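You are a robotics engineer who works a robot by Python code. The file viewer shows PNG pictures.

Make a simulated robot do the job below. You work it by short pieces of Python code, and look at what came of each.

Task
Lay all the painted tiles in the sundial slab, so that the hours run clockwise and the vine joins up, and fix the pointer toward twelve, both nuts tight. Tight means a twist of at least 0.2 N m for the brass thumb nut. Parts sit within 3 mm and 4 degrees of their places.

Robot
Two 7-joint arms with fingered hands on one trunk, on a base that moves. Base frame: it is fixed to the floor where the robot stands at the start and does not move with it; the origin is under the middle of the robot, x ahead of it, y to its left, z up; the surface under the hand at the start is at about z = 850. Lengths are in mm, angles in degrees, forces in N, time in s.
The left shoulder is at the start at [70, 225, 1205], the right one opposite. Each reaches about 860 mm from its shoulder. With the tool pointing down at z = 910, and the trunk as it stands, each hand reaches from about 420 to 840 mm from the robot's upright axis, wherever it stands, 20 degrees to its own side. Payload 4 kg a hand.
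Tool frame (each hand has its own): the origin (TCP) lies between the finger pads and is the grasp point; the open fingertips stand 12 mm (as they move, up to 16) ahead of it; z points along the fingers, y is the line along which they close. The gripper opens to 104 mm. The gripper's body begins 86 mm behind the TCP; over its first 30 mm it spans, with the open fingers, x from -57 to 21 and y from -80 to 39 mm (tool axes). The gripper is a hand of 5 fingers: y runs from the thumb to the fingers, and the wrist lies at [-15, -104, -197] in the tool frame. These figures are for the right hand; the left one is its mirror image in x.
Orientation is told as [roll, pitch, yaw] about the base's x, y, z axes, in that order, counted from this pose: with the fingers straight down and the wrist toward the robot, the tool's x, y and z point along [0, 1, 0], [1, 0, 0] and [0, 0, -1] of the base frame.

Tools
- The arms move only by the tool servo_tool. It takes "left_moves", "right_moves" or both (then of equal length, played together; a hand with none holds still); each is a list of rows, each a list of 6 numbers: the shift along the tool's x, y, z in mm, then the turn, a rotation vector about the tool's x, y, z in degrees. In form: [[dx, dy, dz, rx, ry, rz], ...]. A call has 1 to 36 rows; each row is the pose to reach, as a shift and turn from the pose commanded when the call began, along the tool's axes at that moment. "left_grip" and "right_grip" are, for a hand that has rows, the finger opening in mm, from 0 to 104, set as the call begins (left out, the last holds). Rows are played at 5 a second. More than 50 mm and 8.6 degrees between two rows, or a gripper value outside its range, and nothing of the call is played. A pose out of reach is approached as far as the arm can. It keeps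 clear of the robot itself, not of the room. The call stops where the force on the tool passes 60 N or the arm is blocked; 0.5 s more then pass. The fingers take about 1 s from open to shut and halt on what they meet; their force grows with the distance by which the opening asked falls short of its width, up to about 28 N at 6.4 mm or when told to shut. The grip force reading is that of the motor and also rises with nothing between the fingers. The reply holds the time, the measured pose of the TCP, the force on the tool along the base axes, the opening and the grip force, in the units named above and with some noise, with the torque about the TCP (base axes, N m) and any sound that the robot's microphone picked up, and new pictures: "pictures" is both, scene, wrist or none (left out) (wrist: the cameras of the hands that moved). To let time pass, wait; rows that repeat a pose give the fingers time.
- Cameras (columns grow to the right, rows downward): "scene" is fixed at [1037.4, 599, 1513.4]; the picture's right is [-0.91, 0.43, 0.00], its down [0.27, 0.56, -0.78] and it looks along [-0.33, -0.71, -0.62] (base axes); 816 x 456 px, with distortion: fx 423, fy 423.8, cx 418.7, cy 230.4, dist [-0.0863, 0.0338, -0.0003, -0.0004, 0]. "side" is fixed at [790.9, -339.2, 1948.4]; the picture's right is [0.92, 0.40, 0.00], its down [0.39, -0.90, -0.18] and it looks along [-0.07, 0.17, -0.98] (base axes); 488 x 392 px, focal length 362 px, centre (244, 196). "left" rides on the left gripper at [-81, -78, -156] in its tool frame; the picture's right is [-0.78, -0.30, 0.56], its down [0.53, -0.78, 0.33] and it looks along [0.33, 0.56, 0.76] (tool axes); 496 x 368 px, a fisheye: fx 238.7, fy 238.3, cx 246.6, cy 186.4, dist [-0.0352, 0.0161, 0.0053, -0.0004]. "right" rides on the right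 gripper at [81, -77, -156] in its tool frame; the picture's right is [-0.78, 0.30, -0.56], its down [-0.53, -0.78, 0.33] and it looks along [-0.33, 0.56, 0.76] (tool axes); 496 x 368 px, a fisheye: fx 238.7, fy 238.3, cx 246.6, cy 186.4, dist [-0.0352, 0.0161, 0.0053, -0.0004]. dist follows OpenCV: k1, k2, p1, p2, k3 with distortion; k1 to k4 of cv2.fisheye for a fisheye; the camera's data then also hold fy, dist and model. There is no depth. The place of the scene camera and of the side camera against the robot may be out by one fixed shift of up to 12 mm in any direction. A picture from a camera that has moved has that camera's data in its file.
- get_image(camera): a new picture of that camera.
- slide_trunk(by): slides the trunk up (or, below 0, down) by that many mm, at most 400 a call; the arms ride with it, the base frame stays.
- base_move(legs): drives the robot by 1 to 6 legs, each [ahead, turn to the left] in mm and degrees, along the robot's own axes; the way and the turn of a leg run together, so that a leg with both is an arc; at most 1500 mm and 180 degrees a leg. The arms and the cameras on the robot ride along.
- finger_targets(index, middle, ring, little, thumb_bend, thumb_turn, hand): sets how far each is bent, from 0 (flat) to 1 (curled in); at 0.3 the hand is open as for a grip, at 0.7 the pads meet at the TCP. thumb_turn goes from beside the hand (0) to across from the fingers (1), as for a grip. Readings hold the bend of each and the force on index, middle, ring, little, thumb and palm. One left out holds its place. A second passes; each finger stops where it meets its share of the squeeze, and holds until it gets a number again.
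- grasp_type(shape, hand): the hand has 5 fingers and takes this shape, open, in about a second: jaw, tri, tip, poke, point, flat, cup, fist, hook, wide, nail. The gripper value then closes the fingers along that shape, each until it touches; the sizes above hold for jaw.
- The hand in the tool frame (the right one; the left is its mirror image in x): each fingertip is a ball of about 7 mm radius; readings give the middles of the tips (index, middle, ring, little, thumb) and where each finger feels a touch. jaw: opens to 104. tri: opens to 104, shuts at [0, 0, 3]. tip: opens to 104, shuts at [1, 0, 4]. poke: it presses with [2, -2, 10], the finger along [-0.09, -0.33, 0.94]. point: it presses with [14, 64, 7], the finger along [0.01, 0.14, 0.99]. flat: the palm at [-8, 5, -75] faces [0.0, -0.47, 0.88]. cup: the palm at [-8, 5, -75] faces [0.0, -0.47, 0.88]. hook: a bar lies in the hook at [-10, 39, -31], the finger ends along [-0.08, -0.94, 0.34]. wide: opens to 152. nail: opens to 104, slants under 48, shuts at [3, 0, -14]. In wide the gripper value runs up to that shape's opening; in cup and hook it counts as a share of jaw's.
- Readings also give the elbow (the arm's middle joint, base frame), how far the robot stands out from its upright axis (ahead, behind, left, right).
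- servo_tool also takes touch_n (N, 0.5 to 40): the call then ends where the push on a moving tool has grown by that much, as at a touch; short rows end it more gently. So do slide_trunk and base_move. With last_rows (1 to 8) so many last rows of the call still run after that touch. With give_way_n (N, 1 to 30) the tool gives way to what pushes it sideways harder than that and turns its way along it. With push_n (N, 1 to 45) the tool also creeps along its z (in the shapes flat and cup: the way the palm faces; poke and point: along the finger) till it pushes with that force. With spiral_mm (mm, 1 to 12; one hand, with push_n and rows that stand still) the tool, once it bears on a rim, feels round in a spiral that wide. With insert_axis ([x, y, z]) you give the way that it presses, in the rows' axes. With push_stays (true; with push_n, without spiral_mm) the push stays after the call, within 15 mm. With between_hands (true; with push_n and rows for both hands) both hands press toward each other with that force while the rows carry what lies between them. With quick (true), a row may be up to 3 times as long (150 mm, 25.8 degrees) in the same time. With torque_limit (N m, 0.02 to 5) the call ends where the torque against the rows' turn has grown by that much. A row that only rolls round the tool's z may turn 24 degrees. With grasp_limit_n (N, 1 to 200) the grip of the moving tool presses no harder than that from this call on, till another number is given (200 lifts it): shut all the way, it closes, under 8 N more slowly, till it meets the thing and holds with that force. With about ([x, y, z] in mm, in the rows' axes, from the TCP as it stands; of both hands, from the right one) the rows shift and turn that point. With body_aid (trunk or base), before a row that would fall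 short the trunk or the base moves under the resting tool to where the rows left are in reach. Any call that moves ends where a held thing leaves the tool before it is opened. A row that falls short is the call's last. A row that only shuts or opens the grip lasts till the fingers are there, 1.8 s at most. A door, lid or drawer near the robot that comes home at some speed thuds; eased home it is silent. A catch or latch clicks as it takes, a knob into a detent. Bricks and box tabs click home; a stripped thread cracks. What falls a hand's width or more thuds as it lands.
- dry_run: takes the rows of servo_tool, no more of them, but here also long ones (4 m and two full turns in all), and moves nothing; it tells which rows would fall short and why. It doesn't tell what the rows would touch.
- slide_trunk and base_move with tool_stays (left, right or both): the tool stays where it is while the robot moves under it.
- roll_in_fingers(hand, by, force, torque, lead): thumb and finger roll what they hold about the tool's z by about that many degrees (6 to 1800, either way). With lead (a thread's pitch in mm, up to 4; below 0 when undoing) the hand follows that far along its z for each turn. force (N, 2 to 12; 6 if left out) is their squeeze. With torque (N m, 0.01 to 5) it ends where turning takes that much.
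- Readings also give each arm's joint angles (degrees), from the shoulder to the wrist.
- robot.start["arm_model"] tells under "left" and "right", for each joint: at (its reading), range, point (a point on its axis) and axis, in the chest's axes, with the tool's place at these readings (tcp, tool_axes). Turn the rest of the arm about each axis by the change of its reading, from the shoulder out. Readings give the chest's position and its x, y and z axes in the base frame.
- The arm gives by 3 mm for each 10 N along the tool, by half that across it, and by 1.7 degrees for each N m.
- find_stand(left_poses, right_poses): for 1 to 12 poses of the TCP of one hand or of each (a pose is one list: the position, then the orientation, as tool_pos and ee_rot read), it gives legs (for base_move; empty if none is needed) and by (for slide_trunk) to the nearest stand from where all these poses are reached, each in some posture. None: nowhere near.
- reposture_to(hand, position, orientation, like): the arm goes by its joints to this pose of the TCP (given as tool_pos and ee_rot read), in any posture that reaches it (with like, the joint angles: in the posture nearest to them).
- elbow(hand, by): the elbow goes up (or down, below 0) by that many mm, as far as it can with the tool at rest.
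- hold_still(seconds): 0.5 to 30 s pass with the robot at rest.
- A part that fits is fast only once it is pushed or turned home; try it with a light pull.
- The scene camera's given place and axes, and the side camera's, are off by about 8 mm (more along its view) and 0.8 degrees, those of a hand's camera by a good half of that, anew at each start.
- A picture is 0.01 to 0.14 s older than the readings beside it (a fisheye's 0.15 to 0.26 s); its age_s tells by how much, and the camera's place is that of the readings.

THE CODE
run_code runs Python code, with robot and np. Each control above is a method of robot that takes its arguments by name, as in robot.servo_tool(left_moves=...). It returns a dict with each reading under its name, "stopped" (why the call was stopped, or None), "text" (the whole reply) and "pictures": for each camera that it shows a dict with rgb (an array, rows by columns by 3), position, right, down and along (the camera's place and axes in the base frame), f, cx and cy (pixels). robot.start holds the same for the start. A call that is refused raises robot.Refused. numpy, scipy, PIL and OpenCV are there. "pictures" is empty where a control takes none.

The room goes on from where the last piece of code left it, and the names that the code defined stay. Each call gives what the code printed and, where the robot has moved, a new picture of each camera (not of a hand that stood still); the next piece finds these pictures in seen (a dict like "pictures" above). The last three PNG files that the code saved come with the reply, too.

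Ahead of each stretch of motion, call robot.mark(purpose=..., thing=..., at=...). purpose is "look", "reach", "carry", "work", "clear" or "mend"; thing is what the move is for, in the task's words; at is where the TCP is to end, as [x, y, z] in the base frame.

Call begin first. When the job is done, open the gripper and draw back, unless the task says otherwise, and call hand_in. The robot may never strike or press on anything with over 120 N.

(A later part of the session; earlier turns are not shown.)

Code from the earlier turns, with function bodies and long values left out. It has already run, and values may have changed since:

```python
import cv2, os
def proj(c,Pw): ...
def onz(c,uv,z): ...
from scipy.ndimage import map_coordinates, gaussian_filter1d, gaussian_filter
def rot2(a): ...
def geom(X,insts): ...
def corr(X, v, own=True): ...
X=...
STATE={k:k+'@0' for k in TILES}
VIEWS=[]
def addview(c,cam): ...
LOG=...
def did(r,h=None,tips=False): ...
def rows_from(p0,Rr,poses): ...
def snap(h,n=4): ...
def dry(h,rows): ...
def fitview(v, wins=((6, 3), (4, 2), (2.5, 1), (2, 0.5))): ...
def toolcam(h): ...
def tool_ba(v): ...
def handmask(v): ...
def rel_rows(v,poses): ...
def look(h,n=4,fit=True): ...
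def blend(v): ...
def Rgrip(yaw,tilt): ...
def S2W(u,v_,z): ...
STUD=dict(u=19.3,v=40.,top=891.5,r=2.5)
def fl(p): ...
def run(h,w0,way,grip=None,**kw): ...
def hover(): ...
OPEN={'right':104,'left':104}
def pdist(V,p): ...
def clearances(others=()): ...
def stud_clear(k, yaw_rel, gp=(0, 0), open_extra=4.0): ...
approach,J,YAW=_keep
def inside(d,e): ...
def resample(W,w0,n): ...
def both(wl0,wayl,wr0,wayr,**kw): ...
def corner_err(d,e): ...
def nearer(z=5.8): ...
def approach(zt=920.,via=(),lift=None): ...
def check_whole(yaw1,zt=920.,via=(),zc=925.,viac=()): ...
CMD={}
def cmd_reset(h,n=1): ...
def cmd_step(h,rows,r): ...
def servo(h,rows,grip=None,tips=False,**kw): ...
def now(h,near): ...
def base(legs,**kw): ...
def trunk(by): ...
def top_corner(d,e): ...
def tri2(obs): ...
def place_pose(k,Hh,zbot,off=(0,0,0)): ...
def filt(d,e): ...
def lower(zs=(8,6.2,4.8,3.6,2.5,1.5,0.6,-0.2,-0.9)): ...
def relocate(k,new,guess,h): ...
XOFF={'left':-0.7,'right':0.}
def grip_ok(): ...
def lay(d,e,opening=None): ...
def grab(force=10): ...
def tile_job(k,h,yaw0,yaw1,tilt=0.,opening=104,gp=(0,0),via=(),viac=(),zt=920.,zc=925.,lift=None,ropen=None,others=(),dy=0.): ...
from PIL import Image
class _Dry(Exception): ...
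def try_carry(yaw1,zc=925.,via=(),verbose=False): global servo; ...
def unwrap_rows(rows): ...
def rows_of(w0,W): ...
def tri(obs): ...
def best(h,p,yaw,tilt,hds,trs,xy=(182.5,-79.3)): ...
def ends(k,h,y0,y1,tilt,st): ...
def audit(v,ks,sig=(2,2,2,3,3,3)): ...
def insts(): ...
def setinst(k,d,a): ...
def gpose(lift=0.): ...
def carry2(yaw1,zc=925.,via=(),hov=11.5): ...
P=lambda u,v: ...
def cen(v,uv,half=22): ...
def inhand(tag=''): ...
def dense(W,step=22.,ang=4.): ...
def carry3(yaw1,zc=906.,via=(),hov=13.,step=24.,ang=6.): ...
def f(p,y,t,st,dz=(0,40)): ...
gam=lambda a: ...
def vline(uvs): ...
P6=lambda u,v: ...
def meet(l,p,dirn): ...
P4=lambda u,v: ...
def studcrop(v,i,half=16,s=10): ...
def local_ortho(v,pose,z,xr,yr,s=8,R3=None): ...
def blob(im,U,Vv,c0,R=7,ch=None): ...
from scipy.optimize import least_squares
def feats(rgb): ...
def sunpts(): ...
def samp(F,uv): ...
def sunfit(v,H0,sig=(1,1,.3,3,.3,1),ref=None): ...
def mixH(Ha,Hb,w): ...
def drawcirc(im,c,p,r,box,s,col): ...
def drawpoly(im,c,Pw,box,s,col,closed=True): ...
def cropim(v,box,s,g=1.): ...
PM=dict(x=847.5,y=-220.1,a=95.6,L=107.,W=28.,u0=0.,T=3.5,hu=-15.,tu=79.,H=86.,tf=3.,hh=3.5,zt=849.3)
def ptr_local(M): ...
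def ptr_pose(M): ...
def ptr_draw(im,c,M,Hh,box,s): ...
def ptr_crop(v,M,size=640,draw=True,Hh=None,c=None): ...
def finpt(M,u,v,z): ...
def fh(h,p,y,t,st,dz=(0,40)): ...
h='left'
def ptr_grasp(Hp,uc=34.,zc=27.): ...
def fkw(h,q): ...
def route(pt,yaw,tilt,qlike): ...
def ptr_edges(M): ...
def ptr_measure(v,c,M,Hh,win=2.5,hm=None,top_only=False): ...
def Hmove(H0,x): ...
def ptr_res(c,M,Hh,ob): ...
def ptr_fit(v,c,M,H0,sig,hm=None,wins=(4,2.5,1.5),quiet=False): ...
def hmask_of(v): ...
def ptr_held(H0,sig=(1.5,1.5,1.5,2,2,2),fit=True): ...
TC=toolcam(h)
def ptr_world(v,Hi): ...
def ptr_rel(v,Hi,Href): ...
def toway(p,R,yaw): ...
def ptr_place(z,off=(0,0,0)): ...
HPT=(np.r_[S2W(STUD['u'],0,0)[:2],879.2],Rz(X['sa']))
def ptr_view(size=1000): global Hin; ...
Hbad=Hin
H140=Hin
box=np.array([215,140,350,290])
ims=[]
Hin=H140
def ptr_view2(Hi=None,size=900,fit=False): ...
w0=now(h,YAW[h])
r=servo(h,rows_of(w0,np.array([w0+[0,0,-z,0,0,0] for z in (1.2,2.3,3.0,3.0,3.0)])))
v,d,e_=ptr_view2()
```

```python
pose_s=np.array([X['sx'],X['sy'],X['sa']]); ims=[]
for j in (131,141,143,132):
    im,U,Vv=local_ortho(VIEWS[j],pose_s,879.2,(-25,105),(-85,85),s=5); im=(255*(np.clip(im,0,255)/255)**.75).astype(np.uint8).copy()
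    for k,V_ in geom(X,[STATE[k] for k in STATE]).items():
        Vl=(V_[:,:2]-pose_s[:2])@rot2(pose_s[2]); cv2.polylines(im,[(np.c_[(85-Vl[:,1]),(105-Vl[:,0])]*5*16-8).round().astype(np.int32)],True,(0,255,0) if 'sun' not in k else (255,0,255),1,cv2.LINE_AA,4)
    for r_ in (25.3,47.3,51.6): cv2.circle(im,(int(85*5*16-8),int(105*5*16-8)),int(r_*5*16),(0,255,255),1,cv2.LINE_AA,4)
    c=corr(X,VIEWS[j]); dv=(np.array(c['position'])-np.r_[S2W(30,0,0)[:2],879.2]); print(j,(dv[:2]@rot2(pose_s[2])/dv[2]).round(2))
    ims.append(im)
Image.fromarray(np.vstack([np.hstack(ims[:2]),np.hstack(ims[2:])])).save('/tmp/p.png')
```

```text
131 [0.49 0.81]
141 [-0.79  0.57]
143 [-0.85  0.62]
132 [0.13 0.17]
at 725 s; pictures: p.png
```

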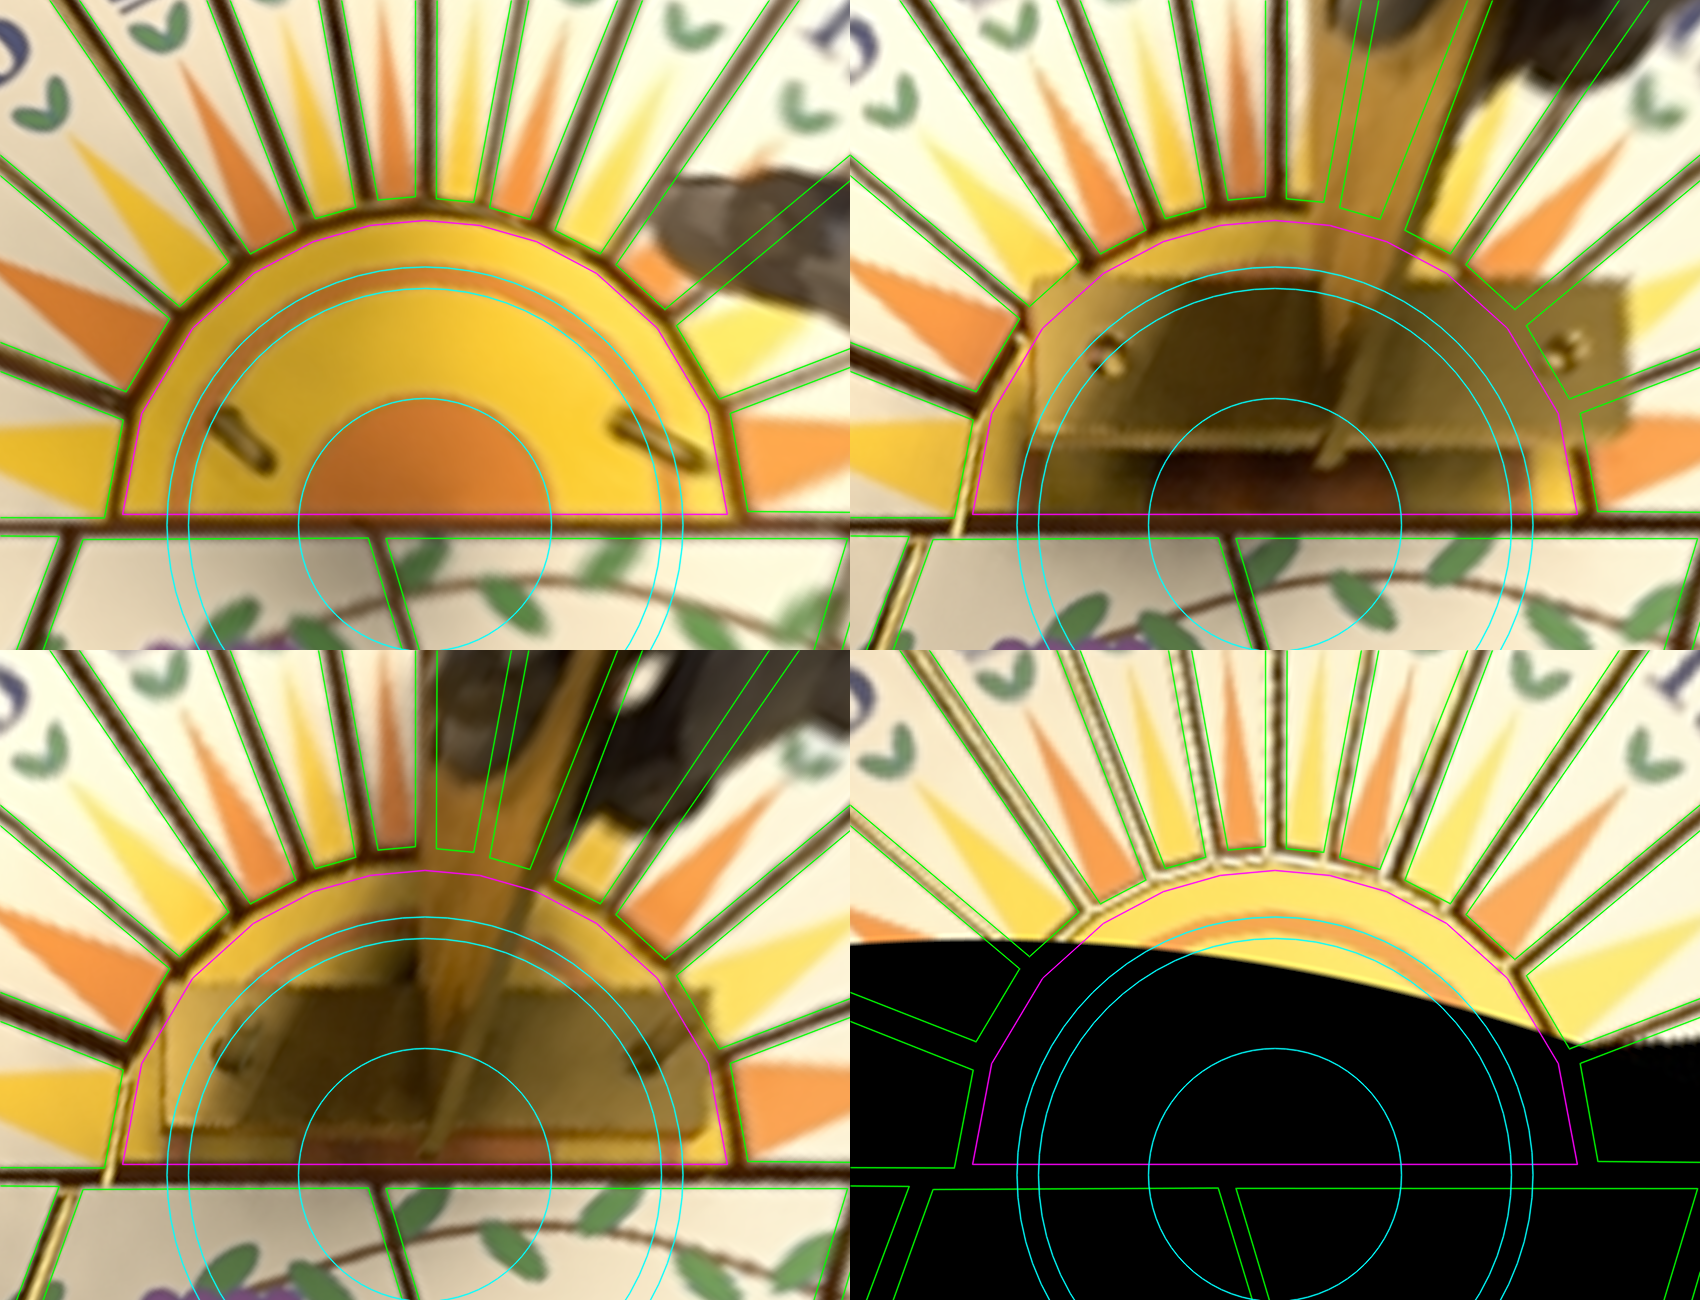

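```python
print([(r_['t'],r_['left_moment'],r_['left_ft_force'],r_.get('left_touch')) for r_ in LOG if 650<r_['t']<655])
robot.mark(purpose='clear',thing='pointer',at=fl(LOG[-1]['left_tool_pos']))
r=servo(h,[[0,0,0,0,0,0]]*3,grip=36); OPEN[h]=36; print([l for l in r['text'].split('\n') if 'sound' in l.lower()])
def ptr_check(z=0.):
    v=addview(snap(h,4),h); v['read']=LOG[-1]; blend(v); v['mask']=handmask(v); c=corr(X,v)
    pl,f1,f2,ho=ptr_local(PM); m=np.zeros((368,496),np.uint8)
    for V_ in (np.vstack([pl,pl*[1,1,0]]),np.vstack([f1,f2])): cv2.fillConvexPoly(m,cv2.convexHull(proj(c,V_@HPT[1].T+HPT[0]).round().astype(np.int32)),1)
    v['mask']=v['mask']|(cv2.dilate(m,np.ones((15,15),np.uint8))>0); print('view',v['id'],fitview(v)); return v
v=ptr_check(); c=corr(X,v); box=np.array([215,140,350,290]); s=7; im=cropim(v,box,s,0.7); raw=im.copy(); ptr_draw(im,c,PM,HPT,box,s)
for sg in (1,-1):
    p_=S2W(STUD['u'],sg*40,0); drawcirc(im,c,(p_[0],p_[1],STUD['top']),2.8,box,s,(255,60,60))
Image.fromarray(np.hstack([im,raw])).save('/tmp/p.png')
```

```text
[(650.5, [-0.01, -0.07, 0.02], [-1.2, 0.3, -0.7], [[-1.8, 29.8, 3.7], None, None, None, [-0.7, -29.9, 3.8]]), (654.1, [-0.04, -0.11, 0.01], [0.4, 0.9, 4.7], [[-1.2, 29.9, 5.5], None, None, None, [-0.4, -32.4, 4.5]])]
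t=727.8 left pos [581.0, -164.3, 913.9] rot [23.9, -1.9, -89.3] F [0.2, 0.4, -0.4] gap 36.3 ff [0.0, 0.1, 0.0, 0.1, 0.0, 0.0] | stopped: None
[]
view 144 (array([ 1.08,  0.31, -0.24,  0.07, -0.06,  0.02]), (761, 0.19))
at 729 s; pictures: scene, left, side, p.png
```

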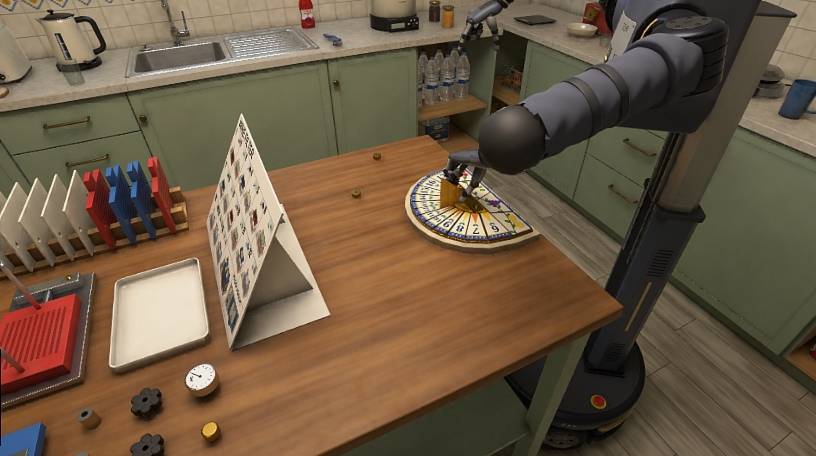

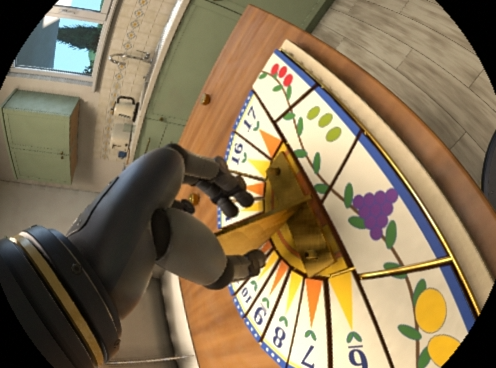

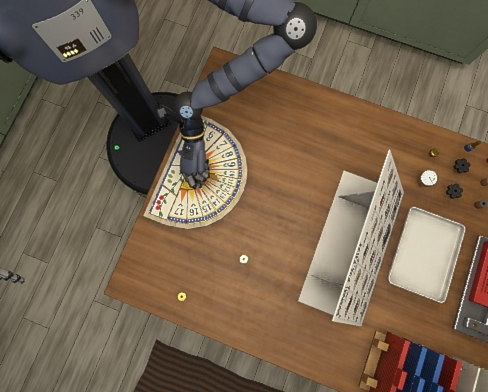

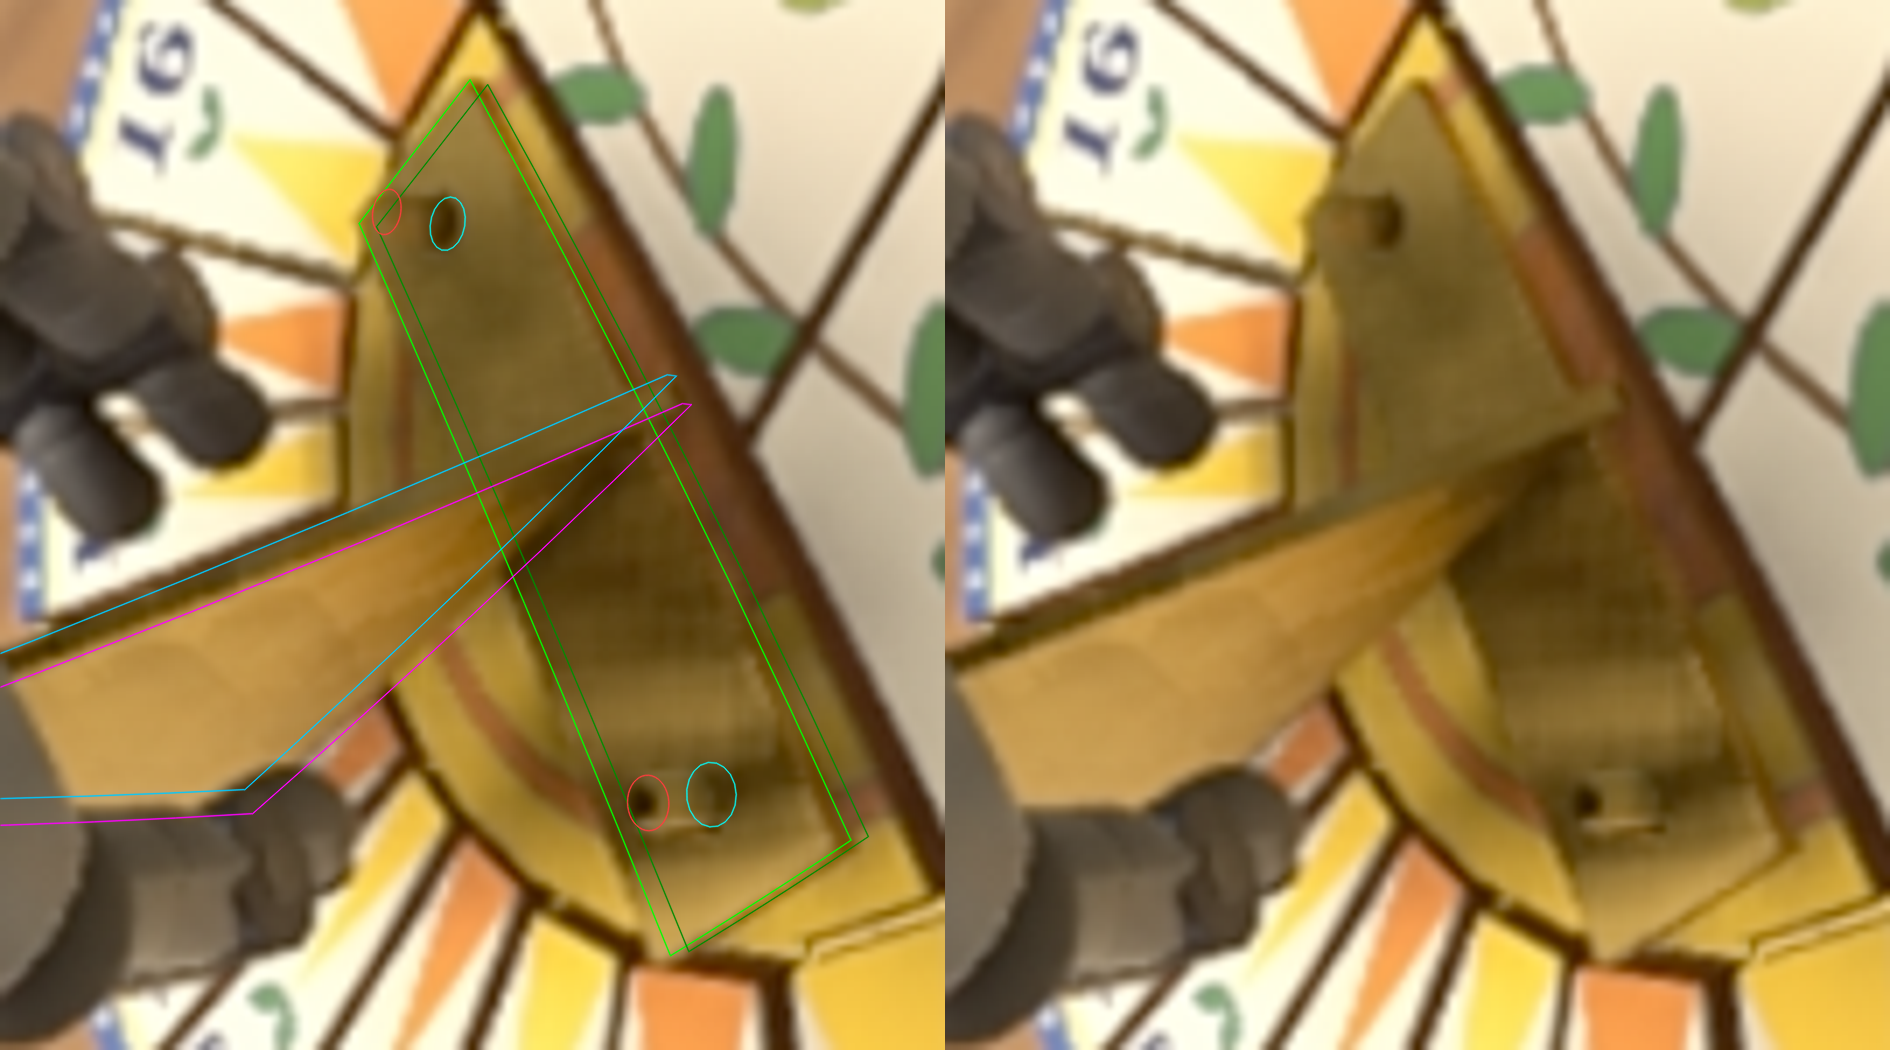

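```python
ZTAB=847.3; ZPL=884.2
NUT={1:dict(x=788.,y=-342.,zt=861.,r=12.5,rh=3.),2:dict(x=665.,y=-512.,zt=861.,r=12.5,rh=3.)}
def views_of(p,cams=('left','right')):
    o=[]
    for v in VIEWS:
        if v['cam'] in cams:
            c=corr(X,v); dv=p-np.array(c['position']); uv=proj(c,p[None])[0]
            if 18<uv[0]<478 and 18<uv[1]<350 and dv@np.array(c['along'])>0 and np.hypot(uv[0]-246,uv[1]-186)<240 and not (v.get('mask') is not None and v['mask'][int(uv[1]),int(uv[0])]):
                o.append((round(float(np.linalg.norm(dv))),v['id'],round(float(np.degrees(np.arcsin(-dv[2]/np.linalg.norm(dv))))),round(float(np.degrees(np.arctan2(-dv[1],-dv[0]))))))
    return sorted(o)
def nut_crop(v,N,size=380,c=None,zb=None,draw=True):
    c=c or corr(X,v); zb=ZTAB if zb is None else zb; p=np.array([N['x'],N['y'],N['zt']]); uv=proj(c,np.array([p,p-[0,0,N['zt']-zb]])).mean(0); half=int(239*24/np.linalg.norm(p-np.array(c['position'])))+2
    box=np.r_[uv.astype(int)-half,uv.astype(int)+half]; s=size/(2*half); im=cv2.resize(cropim(v,box,s,0.8),(size,size))
    if draw: drawcirc(im,c,p,N['r'],box,s,(0,255,0)); drawcirc(im,c,p,N['rh'],box,s,(0,255,255)); drawcirc(im,c,(p[0],p[1],zb),N['r'],box,s,(255,0,255))
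    cv2.putText(im,'%d %d,%d s%.2f'%(v['id'],box[0],box[1],s),(5,18),0,0.55,(255,255,255),1); return im
for k in (1,2): print(k,views_of(np.array([NUT[k]['x'],NUT[k]['y'],860.]))[:30])
a1=[nut_crop(VIEWS[j],NUT[1]) for j in (98,97,88,72,132)]; a2=[nut_crop(VIEWS[j],NUT[2]) for j in (99,97,100,114,117)]
Image.fromarray(np.vstack([np.hstack(a1),np.hstack(a2)])).save('/tmp/p.png')
```

```text
1 [(171, 99, 77, -141), (174, 89, 75, -36), (190, 88, 76, -36), (191, 98, 78, -139), (240, 97, 73, -163), (278, 25, 35, -172), (287, 58, 38, 152), (287, 59, 38, 152), (293, 24, 38, -173), (293, 56, 39, 152), (293, 57, 38, 152), (318, 71, 34, 161), (318, 72, 33, 161), (323, 70, 35, 161), (325, 64, 29, 118), (337, 63, 31, 118), (338, 61, 28, 116), (347, 60, 30, 116), (355, 13, 30, 129), (355, 14, 30, 129), (357, 62, 33, 116), (359, 12, 32, 129), (410, 38, 27, 172), (410, 40, 25, 172), (412, 39, 26, 172), (412, 41, 25, 172), (412, 132, 43, 132), (495, 117, 27, 130), (603, 43, 15, 111), (608, 42, 17, 111)]
2 [(210, 96, 53, 51), (224, 95, 56, 51), (240, 99, 44, 57), (254, 98, 47, 57), (280, 97, 55, 70), (306, 6, 36, -162), (328, 102, 28, 90), (331, 103, 29, 90), (331, 104, 29, 90), (339, 101, 31, 91), (381, 34, 27, 124), (381, 35, 27, 124), (383, 32, 29, 124), (383, 33, 28, 124), (393, 100, 36, 89), (404, 113, 27, 124), (404, 114, 27, 124), (412, 112, 28, 124), (426, 115, 32, 124), (451, 64, 20, 91), (458, 63, 22, 92), (466, 61, 20, 91), (473, 60, 22, 91), (480, 62, 24, 91), (509, 142, 18, 118), (509, 144, 18, 118), (510, 143, 18, 118), (515, 116, 26, 119), (515, 141, 19, 118), (595, 1, 51, 138)]
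at 729 s; pictures: p.png
```

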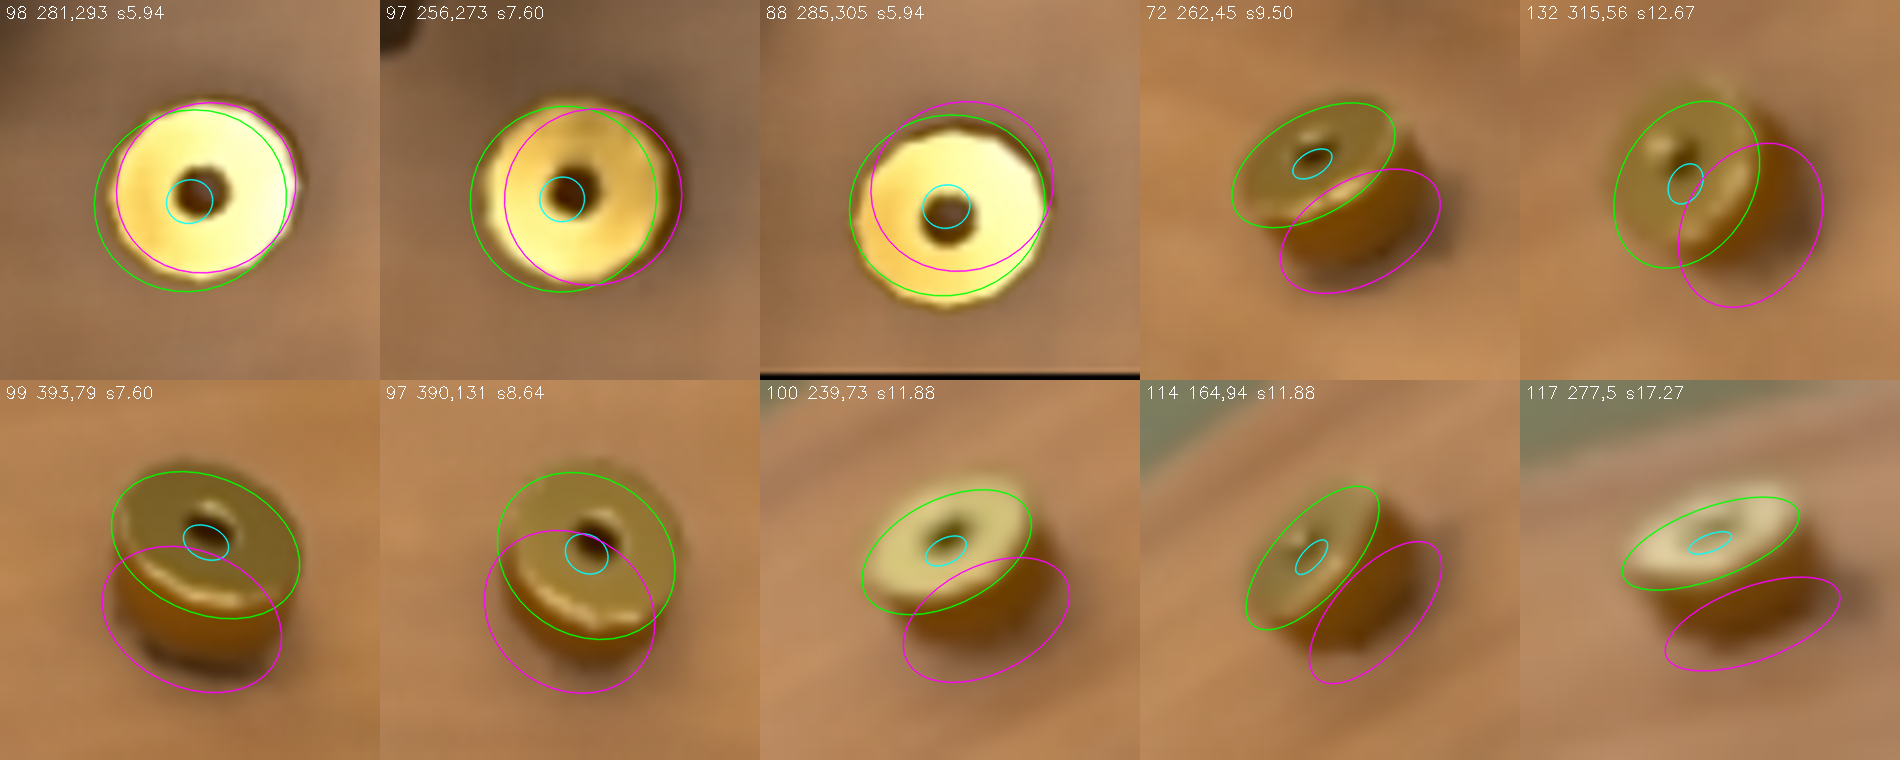

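```python
O1={98:((281,293),5.94,(203,191)),97:((256,273),7.60,(196,191)),88:((285,305),5.94,(188,218)),72:((262,45),9.5,(173,153)),132:((315,56),12.67,(156,160))}
O2={99:((393,79),7.6,(210,150)),97:((390,131),8.64,(217,161)),100:((239,73),11.88,(187,157)),114:((164,94),11.88,(169,168)),117:((277,5),17.27,(187,147))}
for k,O in ((1,O1),(2,O2)):
    p_,rs=tri([(corr(X,VIEWS[j]),np.array(b_)+(np.array(u_)+.5)/s_-.5) for j,(b_,s_,u_) in O.items()]); print(k,p_.round(2),rs); NUT[k].update(x=p_[0],y=p_[1],zt=p_[2],r=13.,rh=3.4)
for k,O in ((1,O1),(2,O2)):
    Q_=[np.array(onz(corr(X,VIEWS[j]),np.array(b_)+(np.array(u_)+.5)/s_-.5,862.5)).ravel() for j,(b_,s_,u_) in O.items()]; print(np.round(Q_,1).tolist())
def nut_crop2(v,N,size=470):
    c=corr(X,v); p=np.array([N['x'],N['y'],N['zt']]); uv=proj(c,np.array([p-[0,0,7]]))[0]; half=int(239*22/np.linalg.norm(p-np.array(c['position'])))+2
    box=np.r_[uv.astype(int)-half,uv.astype(int)+half]; s=size/(2*half); im=cv2.resize(cropim(v,box,s,0.7),(size,size)); raw=im.copy()
    drawcirc(im,c,p,13,box,s,(0,255,0)); drawcirc(im,c,p-[0,0,10],13,box,s,(255,0,255)); drawcirc(im,c,(p[0],p[1],ZTAB),8,box,s,(0,255,255)); return np.vstack([im,raw])
Image.fromarray(np.hstack([nut_crop2(VIEWS[j],NUT[k]) for j,k in ((96,2),(102,2),(58,1),(25,1))])).save('/tmp/p.png')
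```

```text
1 [ 786.25 -343.2   863.46] [0.6, 0.75, 0.74, 0.8, 0.88]
2 [ 664.1  -512.31  862.73] [0.31, 0.55, 0.24, 0.51, 0.49]
[[785.9, -343.5, 862.5], [785.9, -343.5, 862.5], [786.6, -342.6, 862.5], [787.3, -342.8, 862.5], [787.8, -345.0, 862.5]]
[[664.3, -512.4, 862.5], [663.6, -512.9, 862.5], [663.9, -512.4, 862.5], [663.9, -511.7, 862.5], [664.8, -513.8, 862.5]]
at 729 s; pictures: p.png
```

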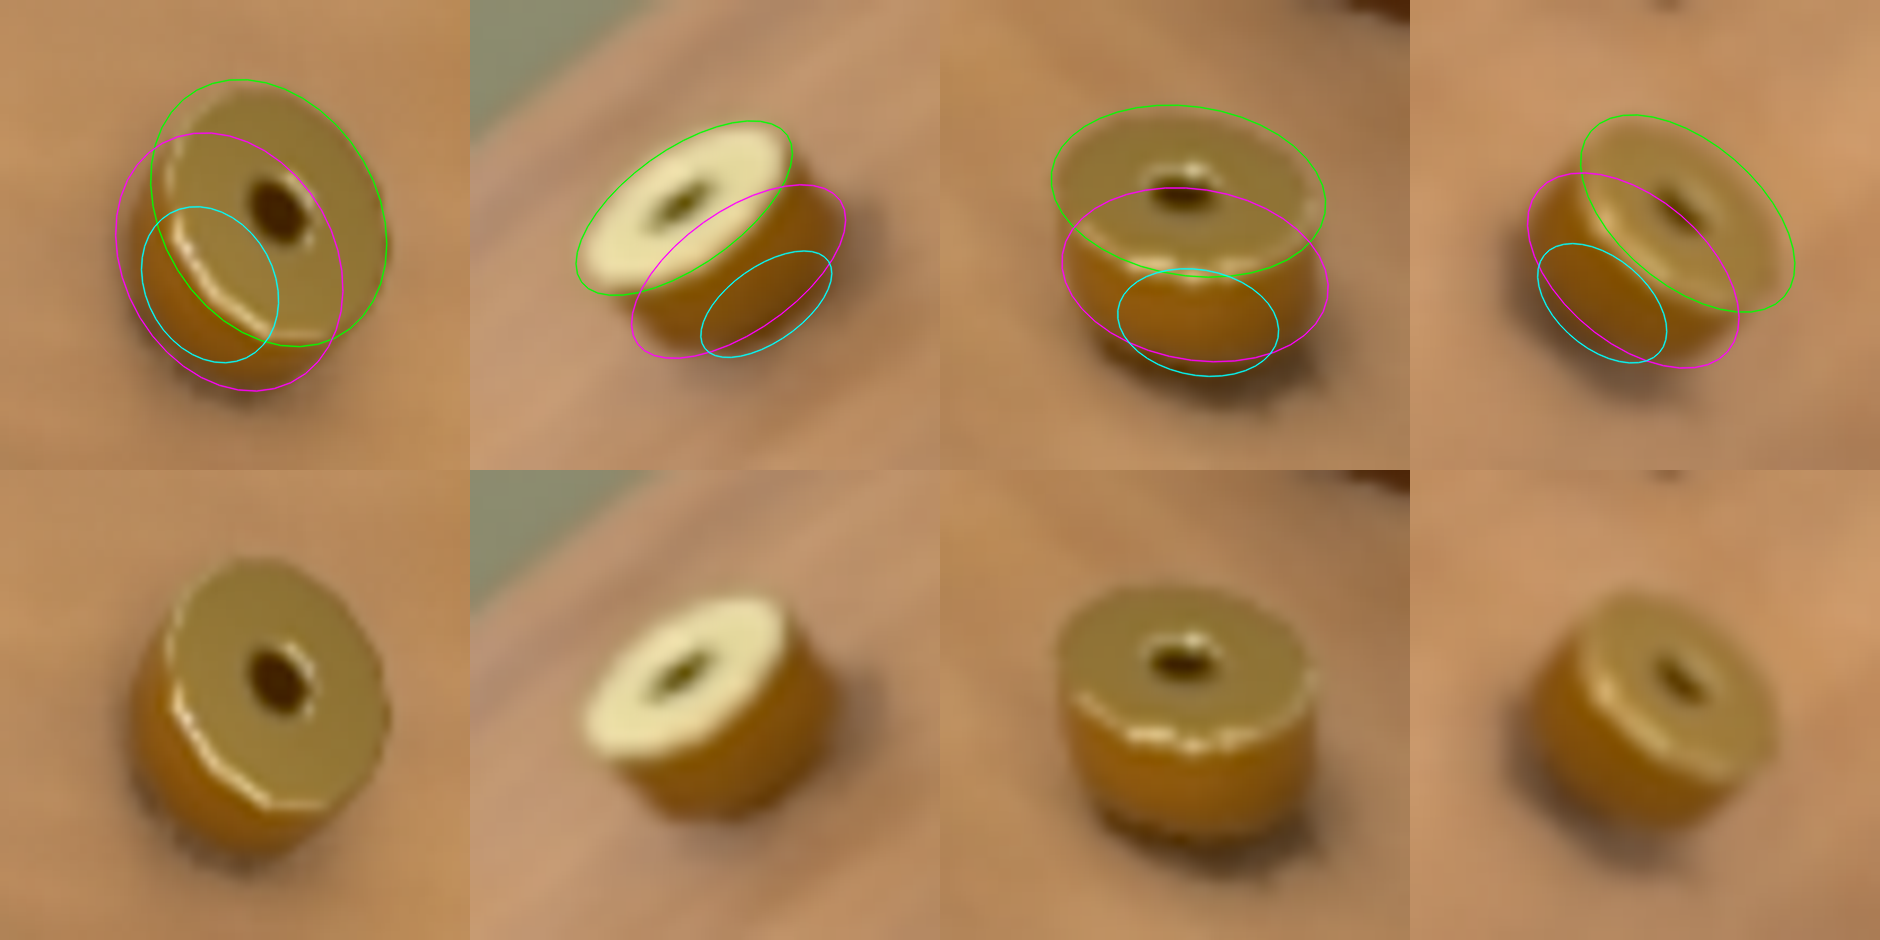

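```python
h='left'; N=NUT[1]; N['zt']=863.; NUT[2]['zt']=863.
def nut_grasp(N,yaw,h): R=Rgrip(yaw,0); return np.array([N['x'],N['y'],N['zt']-5.6])-R@np.array([XOFF[h],0,3.6]),R
pg,Rg=nut_grasp(N,-45,h); g=np.r_[pg,0,0,-45]; w0=now(h,YAW[h]); print(w0.round(1),g.round(1),XOFF)
way=[w0+[-8,0,85,0,0,0],np.r_[690,-250,1000,12,-1,-68],g+[0,0,70,0,0,0]]
SL=S2W(STUD['u'],40,0)[:2]; rest=[g,g+[0,0,60,0,0,0],np.r_[680,-240,1005,0,0,-20],np.r_[SL,990,0,0,8],np.r_[SL,897,0,0,8],np.r_[SL,897,0,0,18],np.r_[SL,897,0,0,-12]]
t=dry(h,rows_of(w0,np.array(way+rest)))['text']; print(t[:300]); assert t.startswith('every')
robot.mark(purpose='reach',thing='brass thumb nut',at=fl(pg))
run(h,w0,way,None,rnd=40); YAW[h]=-45.
r=did(robot.grasp_type(shape='tip',hand=h),h); OPEN[h]=104
w0=now(h,YAW[h]); r=servo(h,rows_of(w0,np.array([w0+(g+[0,0,22,0,0,0]-w0)*f_ for f_ in (.2,.5,.8,.95,1)])),40); OPEN[h]=40
print(r['left_fingertips'],r['left_joint angles'])
v=look(h); Image.fromarray(np.hstack([nut_crop(v,N,700,zb=851.5),nut_crop(v,N,700,draw=False)])).save('/tmp/p.png')
```

```text
[ 580.6 -163.9  911.6   23.9   -2.1  -89.5] [ 786.7 -342.7  861.     0.     0.   -45. ] {'left': -0.7, 'right': 0.0}
every row is in reach
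left fingertips at the last pose, as now bent (base frame): [[567.0, -137.0, 893.0], [571.0, -119.0, 893.0], [543.0, -97.0, 952.0], [543.0, -85.0, 959.0], [519.0, -117.0, 894.0]]
t=734.0 left pos [787.2, -343.9, 930.8] rot [-0.1, 0.1, -45.3] F [0.2, 0.4, 0.0] gap 36.3 ff [0.0, 0.1, 0.0, 0.0, 0.0, 0.0] | stopped: None
   rows 14 q [76.8, 15.0, -102.3, 59.9, 55.0, -43.9, 55.3] elbow [666.4, 28.6, 1235.7]
t=735.0 left pos [787.0, -343.9, 931.1] rot [0.0, 0.0, -45.4] F [0.8, 0.7, -0.8] gap 92.0 ff [0.0, 0.0, 0.0, 0.1, 0.0, 0.0] | stopped: None
t=736.7 left pos [785.8, -342.9, 883.1] rot [0.0, 0.0, -45.4] F [-0.5, -0.2, -0.5] gap 38.3 ff [0.0, 0.0, 0.0, 0.0, 0.0, 0.0] | stopped: None
[[-1.4, 25.3, 3.9], [9.3, -4.1, -48.2], [24.6, -6.6, -55.6], [35.9, -7.4, -62.4], [0.0, -26.8, 2.7]] [72.9, 12.2, -104.2, 53.4, 53.7, -38.9, 55.5]
view 145 [-1.36 -0.43 -0.74 -0.   -0.01  0.01] (35, 0.04)
at 738 s; pictures: scene, left, side, p.png
```

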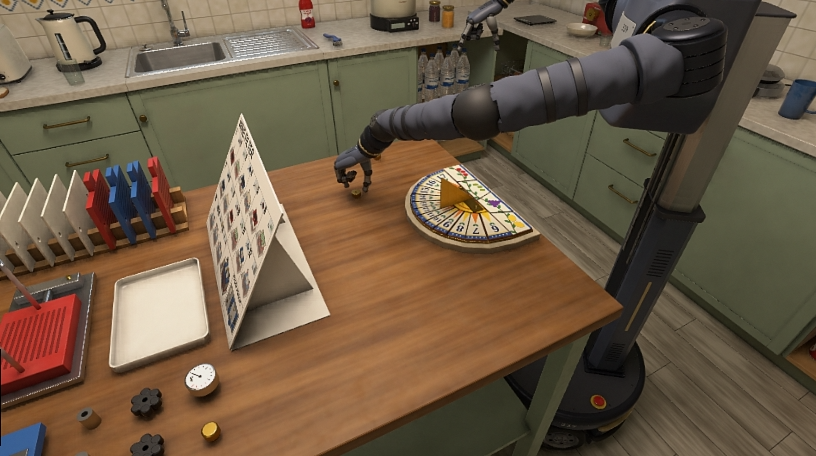

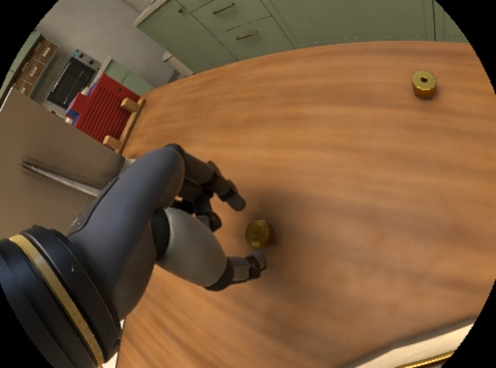

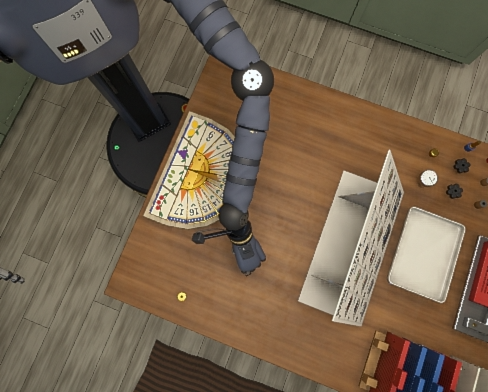

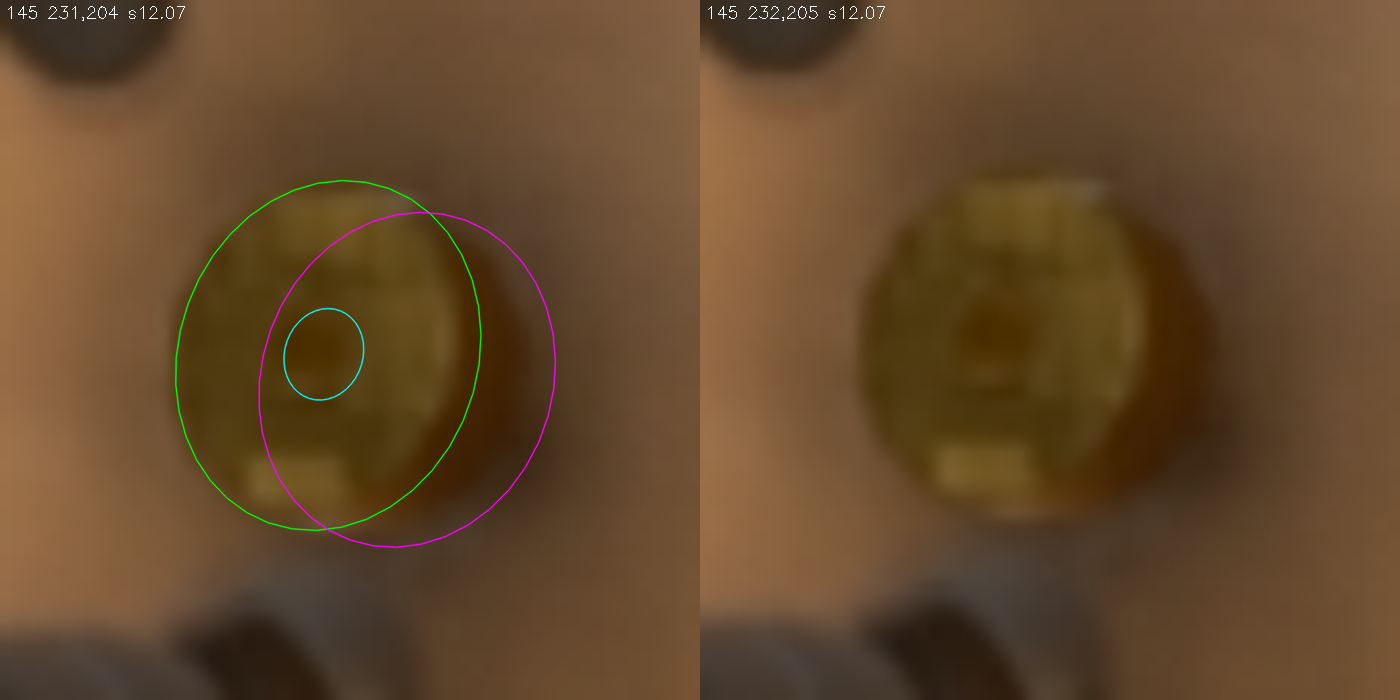

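```python
RN,HN=12.3,10.3
def nut_pts(c,p,ax,r=None,hh=None):
    r=r or RN; hh=hh or HN; e1=np.cross(ax,[0.3,0.9,0.1]); e1/=np.linalg.norm(e1); e2=np.cross(ax,e1); th=np.arange(48)/48*2*np.pi; rad=np.outer(np.cos(th),e1)+np.outer(np.sin(th),e2); tg=np.cross(ax,rad)
    to=np.array(c['position'])-p; to-=ax*(to@ax); to/=np.linalg.norm(to); fr=rad@to>0.25
    return np.vstack([p+r*rad,(p-hh*ax+r*rad)[fr]]),np.vstack([tg,tg[fr]])
def edge_off(v,uv,nr,tg,win):
    ss=np.arange(-win-1,win+1.01,.25); Gd=uv[:,None,None]+ss[None,:,None,None]*nr[:,None,None]+np.array([-.7,0,.7])[None,None,:,None]*tg[:,None,None]
    pr=samp(((np.clip(np.asarray(v['rgb'],np.float32),0,255)/255)**2.2).astype(np.float32),Gd).mean(2); pr=pr/pr.mean((1,2),keepdims=True); g_=np.linalg.norm(gaussian_filter1d(pr,2.,axis=1,order=1),axis=2)[:,4:-4]; k=g_.argmax(1); good=(k>0)&(k<g_.shape[1]-1)&(g_.max(1)>0.02)
    k=np.clip(k,1,g_.shape[1]-2); r_=np.arange(len(k)); a1,b1,c1=g_[r_,k-1],g_[r_,k],g_[r_,k+1]; return ss[4:-4][k]+.25*.5*(a1-c1)/(a1-2*b1+c1-1e-9),good
def nut_fit(v,c,p0,ax,sig=(2,2,0.5),hide=None,wins=(2.5,1.5,1.2),freer=False):
    x=np.zeros(5); Bm=np.c_[np.cross(ax,np.cross([1,0,0],ax))/np.linalg.norm(np.cross([1,0,0],ax)),np.cross(ax,[1,0,0])/np.linalg.norm(np.cross([1,0,0],ax)),ax]
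    for wn in wins:
        P_,D_=nut_pts(c,p0+Bm@x[:3],ax,RN+x[3],HN+x[4]); uv=proj(c,P_); tg=proj(c,P_+.3*D_)-uv; tg/=np.linalg.norm(tg,axis=1)[:,None]; nr=np.c_[tg[:,1],-tg[:,0]]
        off,good=edge_off(v,uv,nr,tg,wn)
        if hide is not None: good&=~hide(uv)
        pc_=p0+Bm@x[:3]; top=np.arange(len(P_))<48; rad=(P_-pc_+np.outer(~top,ax)*(HN+x[4]))/(RN+x[3]); ob=uv+off[:,None]*nr
        def fun(y):
            Q=p0+Bm@y[:3]+rad*(RN+y[3])-np.outer(~top,ax)*(HN+y[4]); r_=((proj(c,Q)-ob)*nr).sum(1)[good]; return np.r_[r_/np.sqrt(1+(r_/.5)**2)**.5/0.6,y/np.r_[sig,(1,1.5) if freer else (.15,.3)]]
        x=least_squares(fun,x).x
    print('   nut fit',x.round(2),'n',int(good.sum()),'med %.2f'%np.median(abs(off[good]))); return p0+Bm@x[:3],ob[good],x
def nut_show(v,c,p,ax,pts=None,size=700,extra=None,half=None):
    uv=proj(c,np.array([p-5*ax]))[0]; half=half or int(239*26/np.linalg.norm(p-np.array(c['position']))); box=np.r_[uv.astype(int)-half,uv.astype(int)+half]; s=size/(2*half); im=cv2.resize(cropim(v,box,s,0.65),(size,size)); raw=im.copy()
    P_,_=nut_pts(c,p,ax); drawpoly(im,c,P_[:48],box,s,(0,255,0)); drawpoly(im,c,P_[:48]-HN*ax,box,s,(255,0,255)); drawpoly(im,c,p+(P_[:48]-p)*3.2/RN,box,s,(0,255,255))
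    if pts is not None:
        for q_ in pts: cv2.circle(im,tuple(((q_-box[:2]+.5)*s).round().astype(int)),2,(255,0,0),-1)
    if extra: extra(im,box,s)
    return np.hstack([im,raw])
UP=np.array([0,0,1.]); c=corr(X,v); pn,pts,x=nut_fit(v,c,np.array([N['x'],N['y'],N['zt']]),UP,freer=True); print(pn.round(2)); hov_im=nut_show(v,c,pn,UP,pts,600)
for j,k in ((98,1),(88,1),(96,2),(145,2)): nut_fit(VIEWS[j],corr(X,VIEWS[j]),np.array([NUT[k]['x'],NUT[k]['y'],863.]),UP,freer=True)
assert np.linalg.norm(pn[:2]-[N['x'],N['y']])<2.5
N.update(x=pn[0],y=pn[1]); pg,Rg=nut_grasp(N,-45,h); p,R=tool_ba(v); p[2]+=0.6*(CMD[h][0][2]-p[2])
r=servo(h,rows_from(p,R,[(pg+[0,0,z],Rg) for z in (15,8,3,0.8,0)]))
r=servo(h,[[0,0,0,0,0,0]]*3,grip=0,grasp_limit_n=10); print(r['left_fingertips'][0],r['left_fingertips'][4],r['left_touch'])
def hide_tips(h,r_):
    T_=np.array(r_[h+'_fingertips']); c_=toolcam(h); C_=[]
    for i,rad,dy_ in ((0,7.5,0.6),(4,8.5,-0.25)):
        for t in np.arange(0,30,3.): q_=T_[i]+[0,dy_*t,-t]; C_.append((proj(c_,q_[None])[0],239*(rad+0.04*t)/np.linalg.norm(q_-np.array(c_['position']))+1.5))
    return lambda uv:np.any([np.linalg.norm(uv-a_,axis=1)<b_ for a_,b_ in C_],axis=0)
v1=look(h); p,R=tool_ba(v1); axh=R.T@UP; T_=np.array(r['left_fingertips']); p0=R.T@(np.r_[pn[:2],863.]-p); print('from table',p0.round(2)); p0[1]=(T_[0][1]+T_[4][1])/2+0.4
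ph,pts,x=nut_fit(v1,TC,p0,axh,sig=(1.5,1.5,0.5),hide=hide_tips(h,r)); print(ph.round(2))
Image.fromarray(np.vstack([hov_im,nut_show(v1,TC,ph,axh,pts,600)])).save('/tmp/p.png')
```

```text
nut fit [1.48 0.21 0.07 0.   1.47] n 59 med 0.21
[ 787.73 -342.99  863.07]
   nut fit [-0.31 -0.17 -0.03 -0.77 -2.05] n 63 med 0.20
   nut fit [ 0.23  0.4  -0.01 -0.74 -0.28] n 53 med 0.12
   nut fit [-0.88  0.41  0.05  0.2   3.76] n 63 med 0.16
   nut fit [-0.37 -0.56  0.07  0.02  4.28] n 61 med 0.19
t=740.6 left pos [788.4, -342.4, 862.1] rot [0.0, 0.0, -44.7] F [-0.3, 0.8, 2.6] gap 40.2 ff [2.4, 0.0, 0.1, 0.0, 0.8, 0.0] | stopped: None
t=741.8 left pos [789.8, -342.9, 863.3] rot [0.0, -0.4, -44.9] F [2.0, -0.6, 4.2] gap 17.5 ff [5.2, 0.0, 0.0, 0.0, 0.7, 0.0] | stopped: None
[0.2, 17.3, 6.2] [0.5, -17.0, 3.9] [[-3.0, 20.3, 12.2], None, None, None, [0.6, -9.1, 2.9]]
view 146 [-0.03  0.24 -0.24 -0.01  0.    0.  ] (21, 0.03)
from table [-0.98 -0.5   0.23]
   nut fit [-0.74 -0.04  0.04  0.07  0.1 ] n 32 med 0.12
[-1.71  0.59  0.2 ]
at 743 s; pictures: scene, left, side, p.png
```

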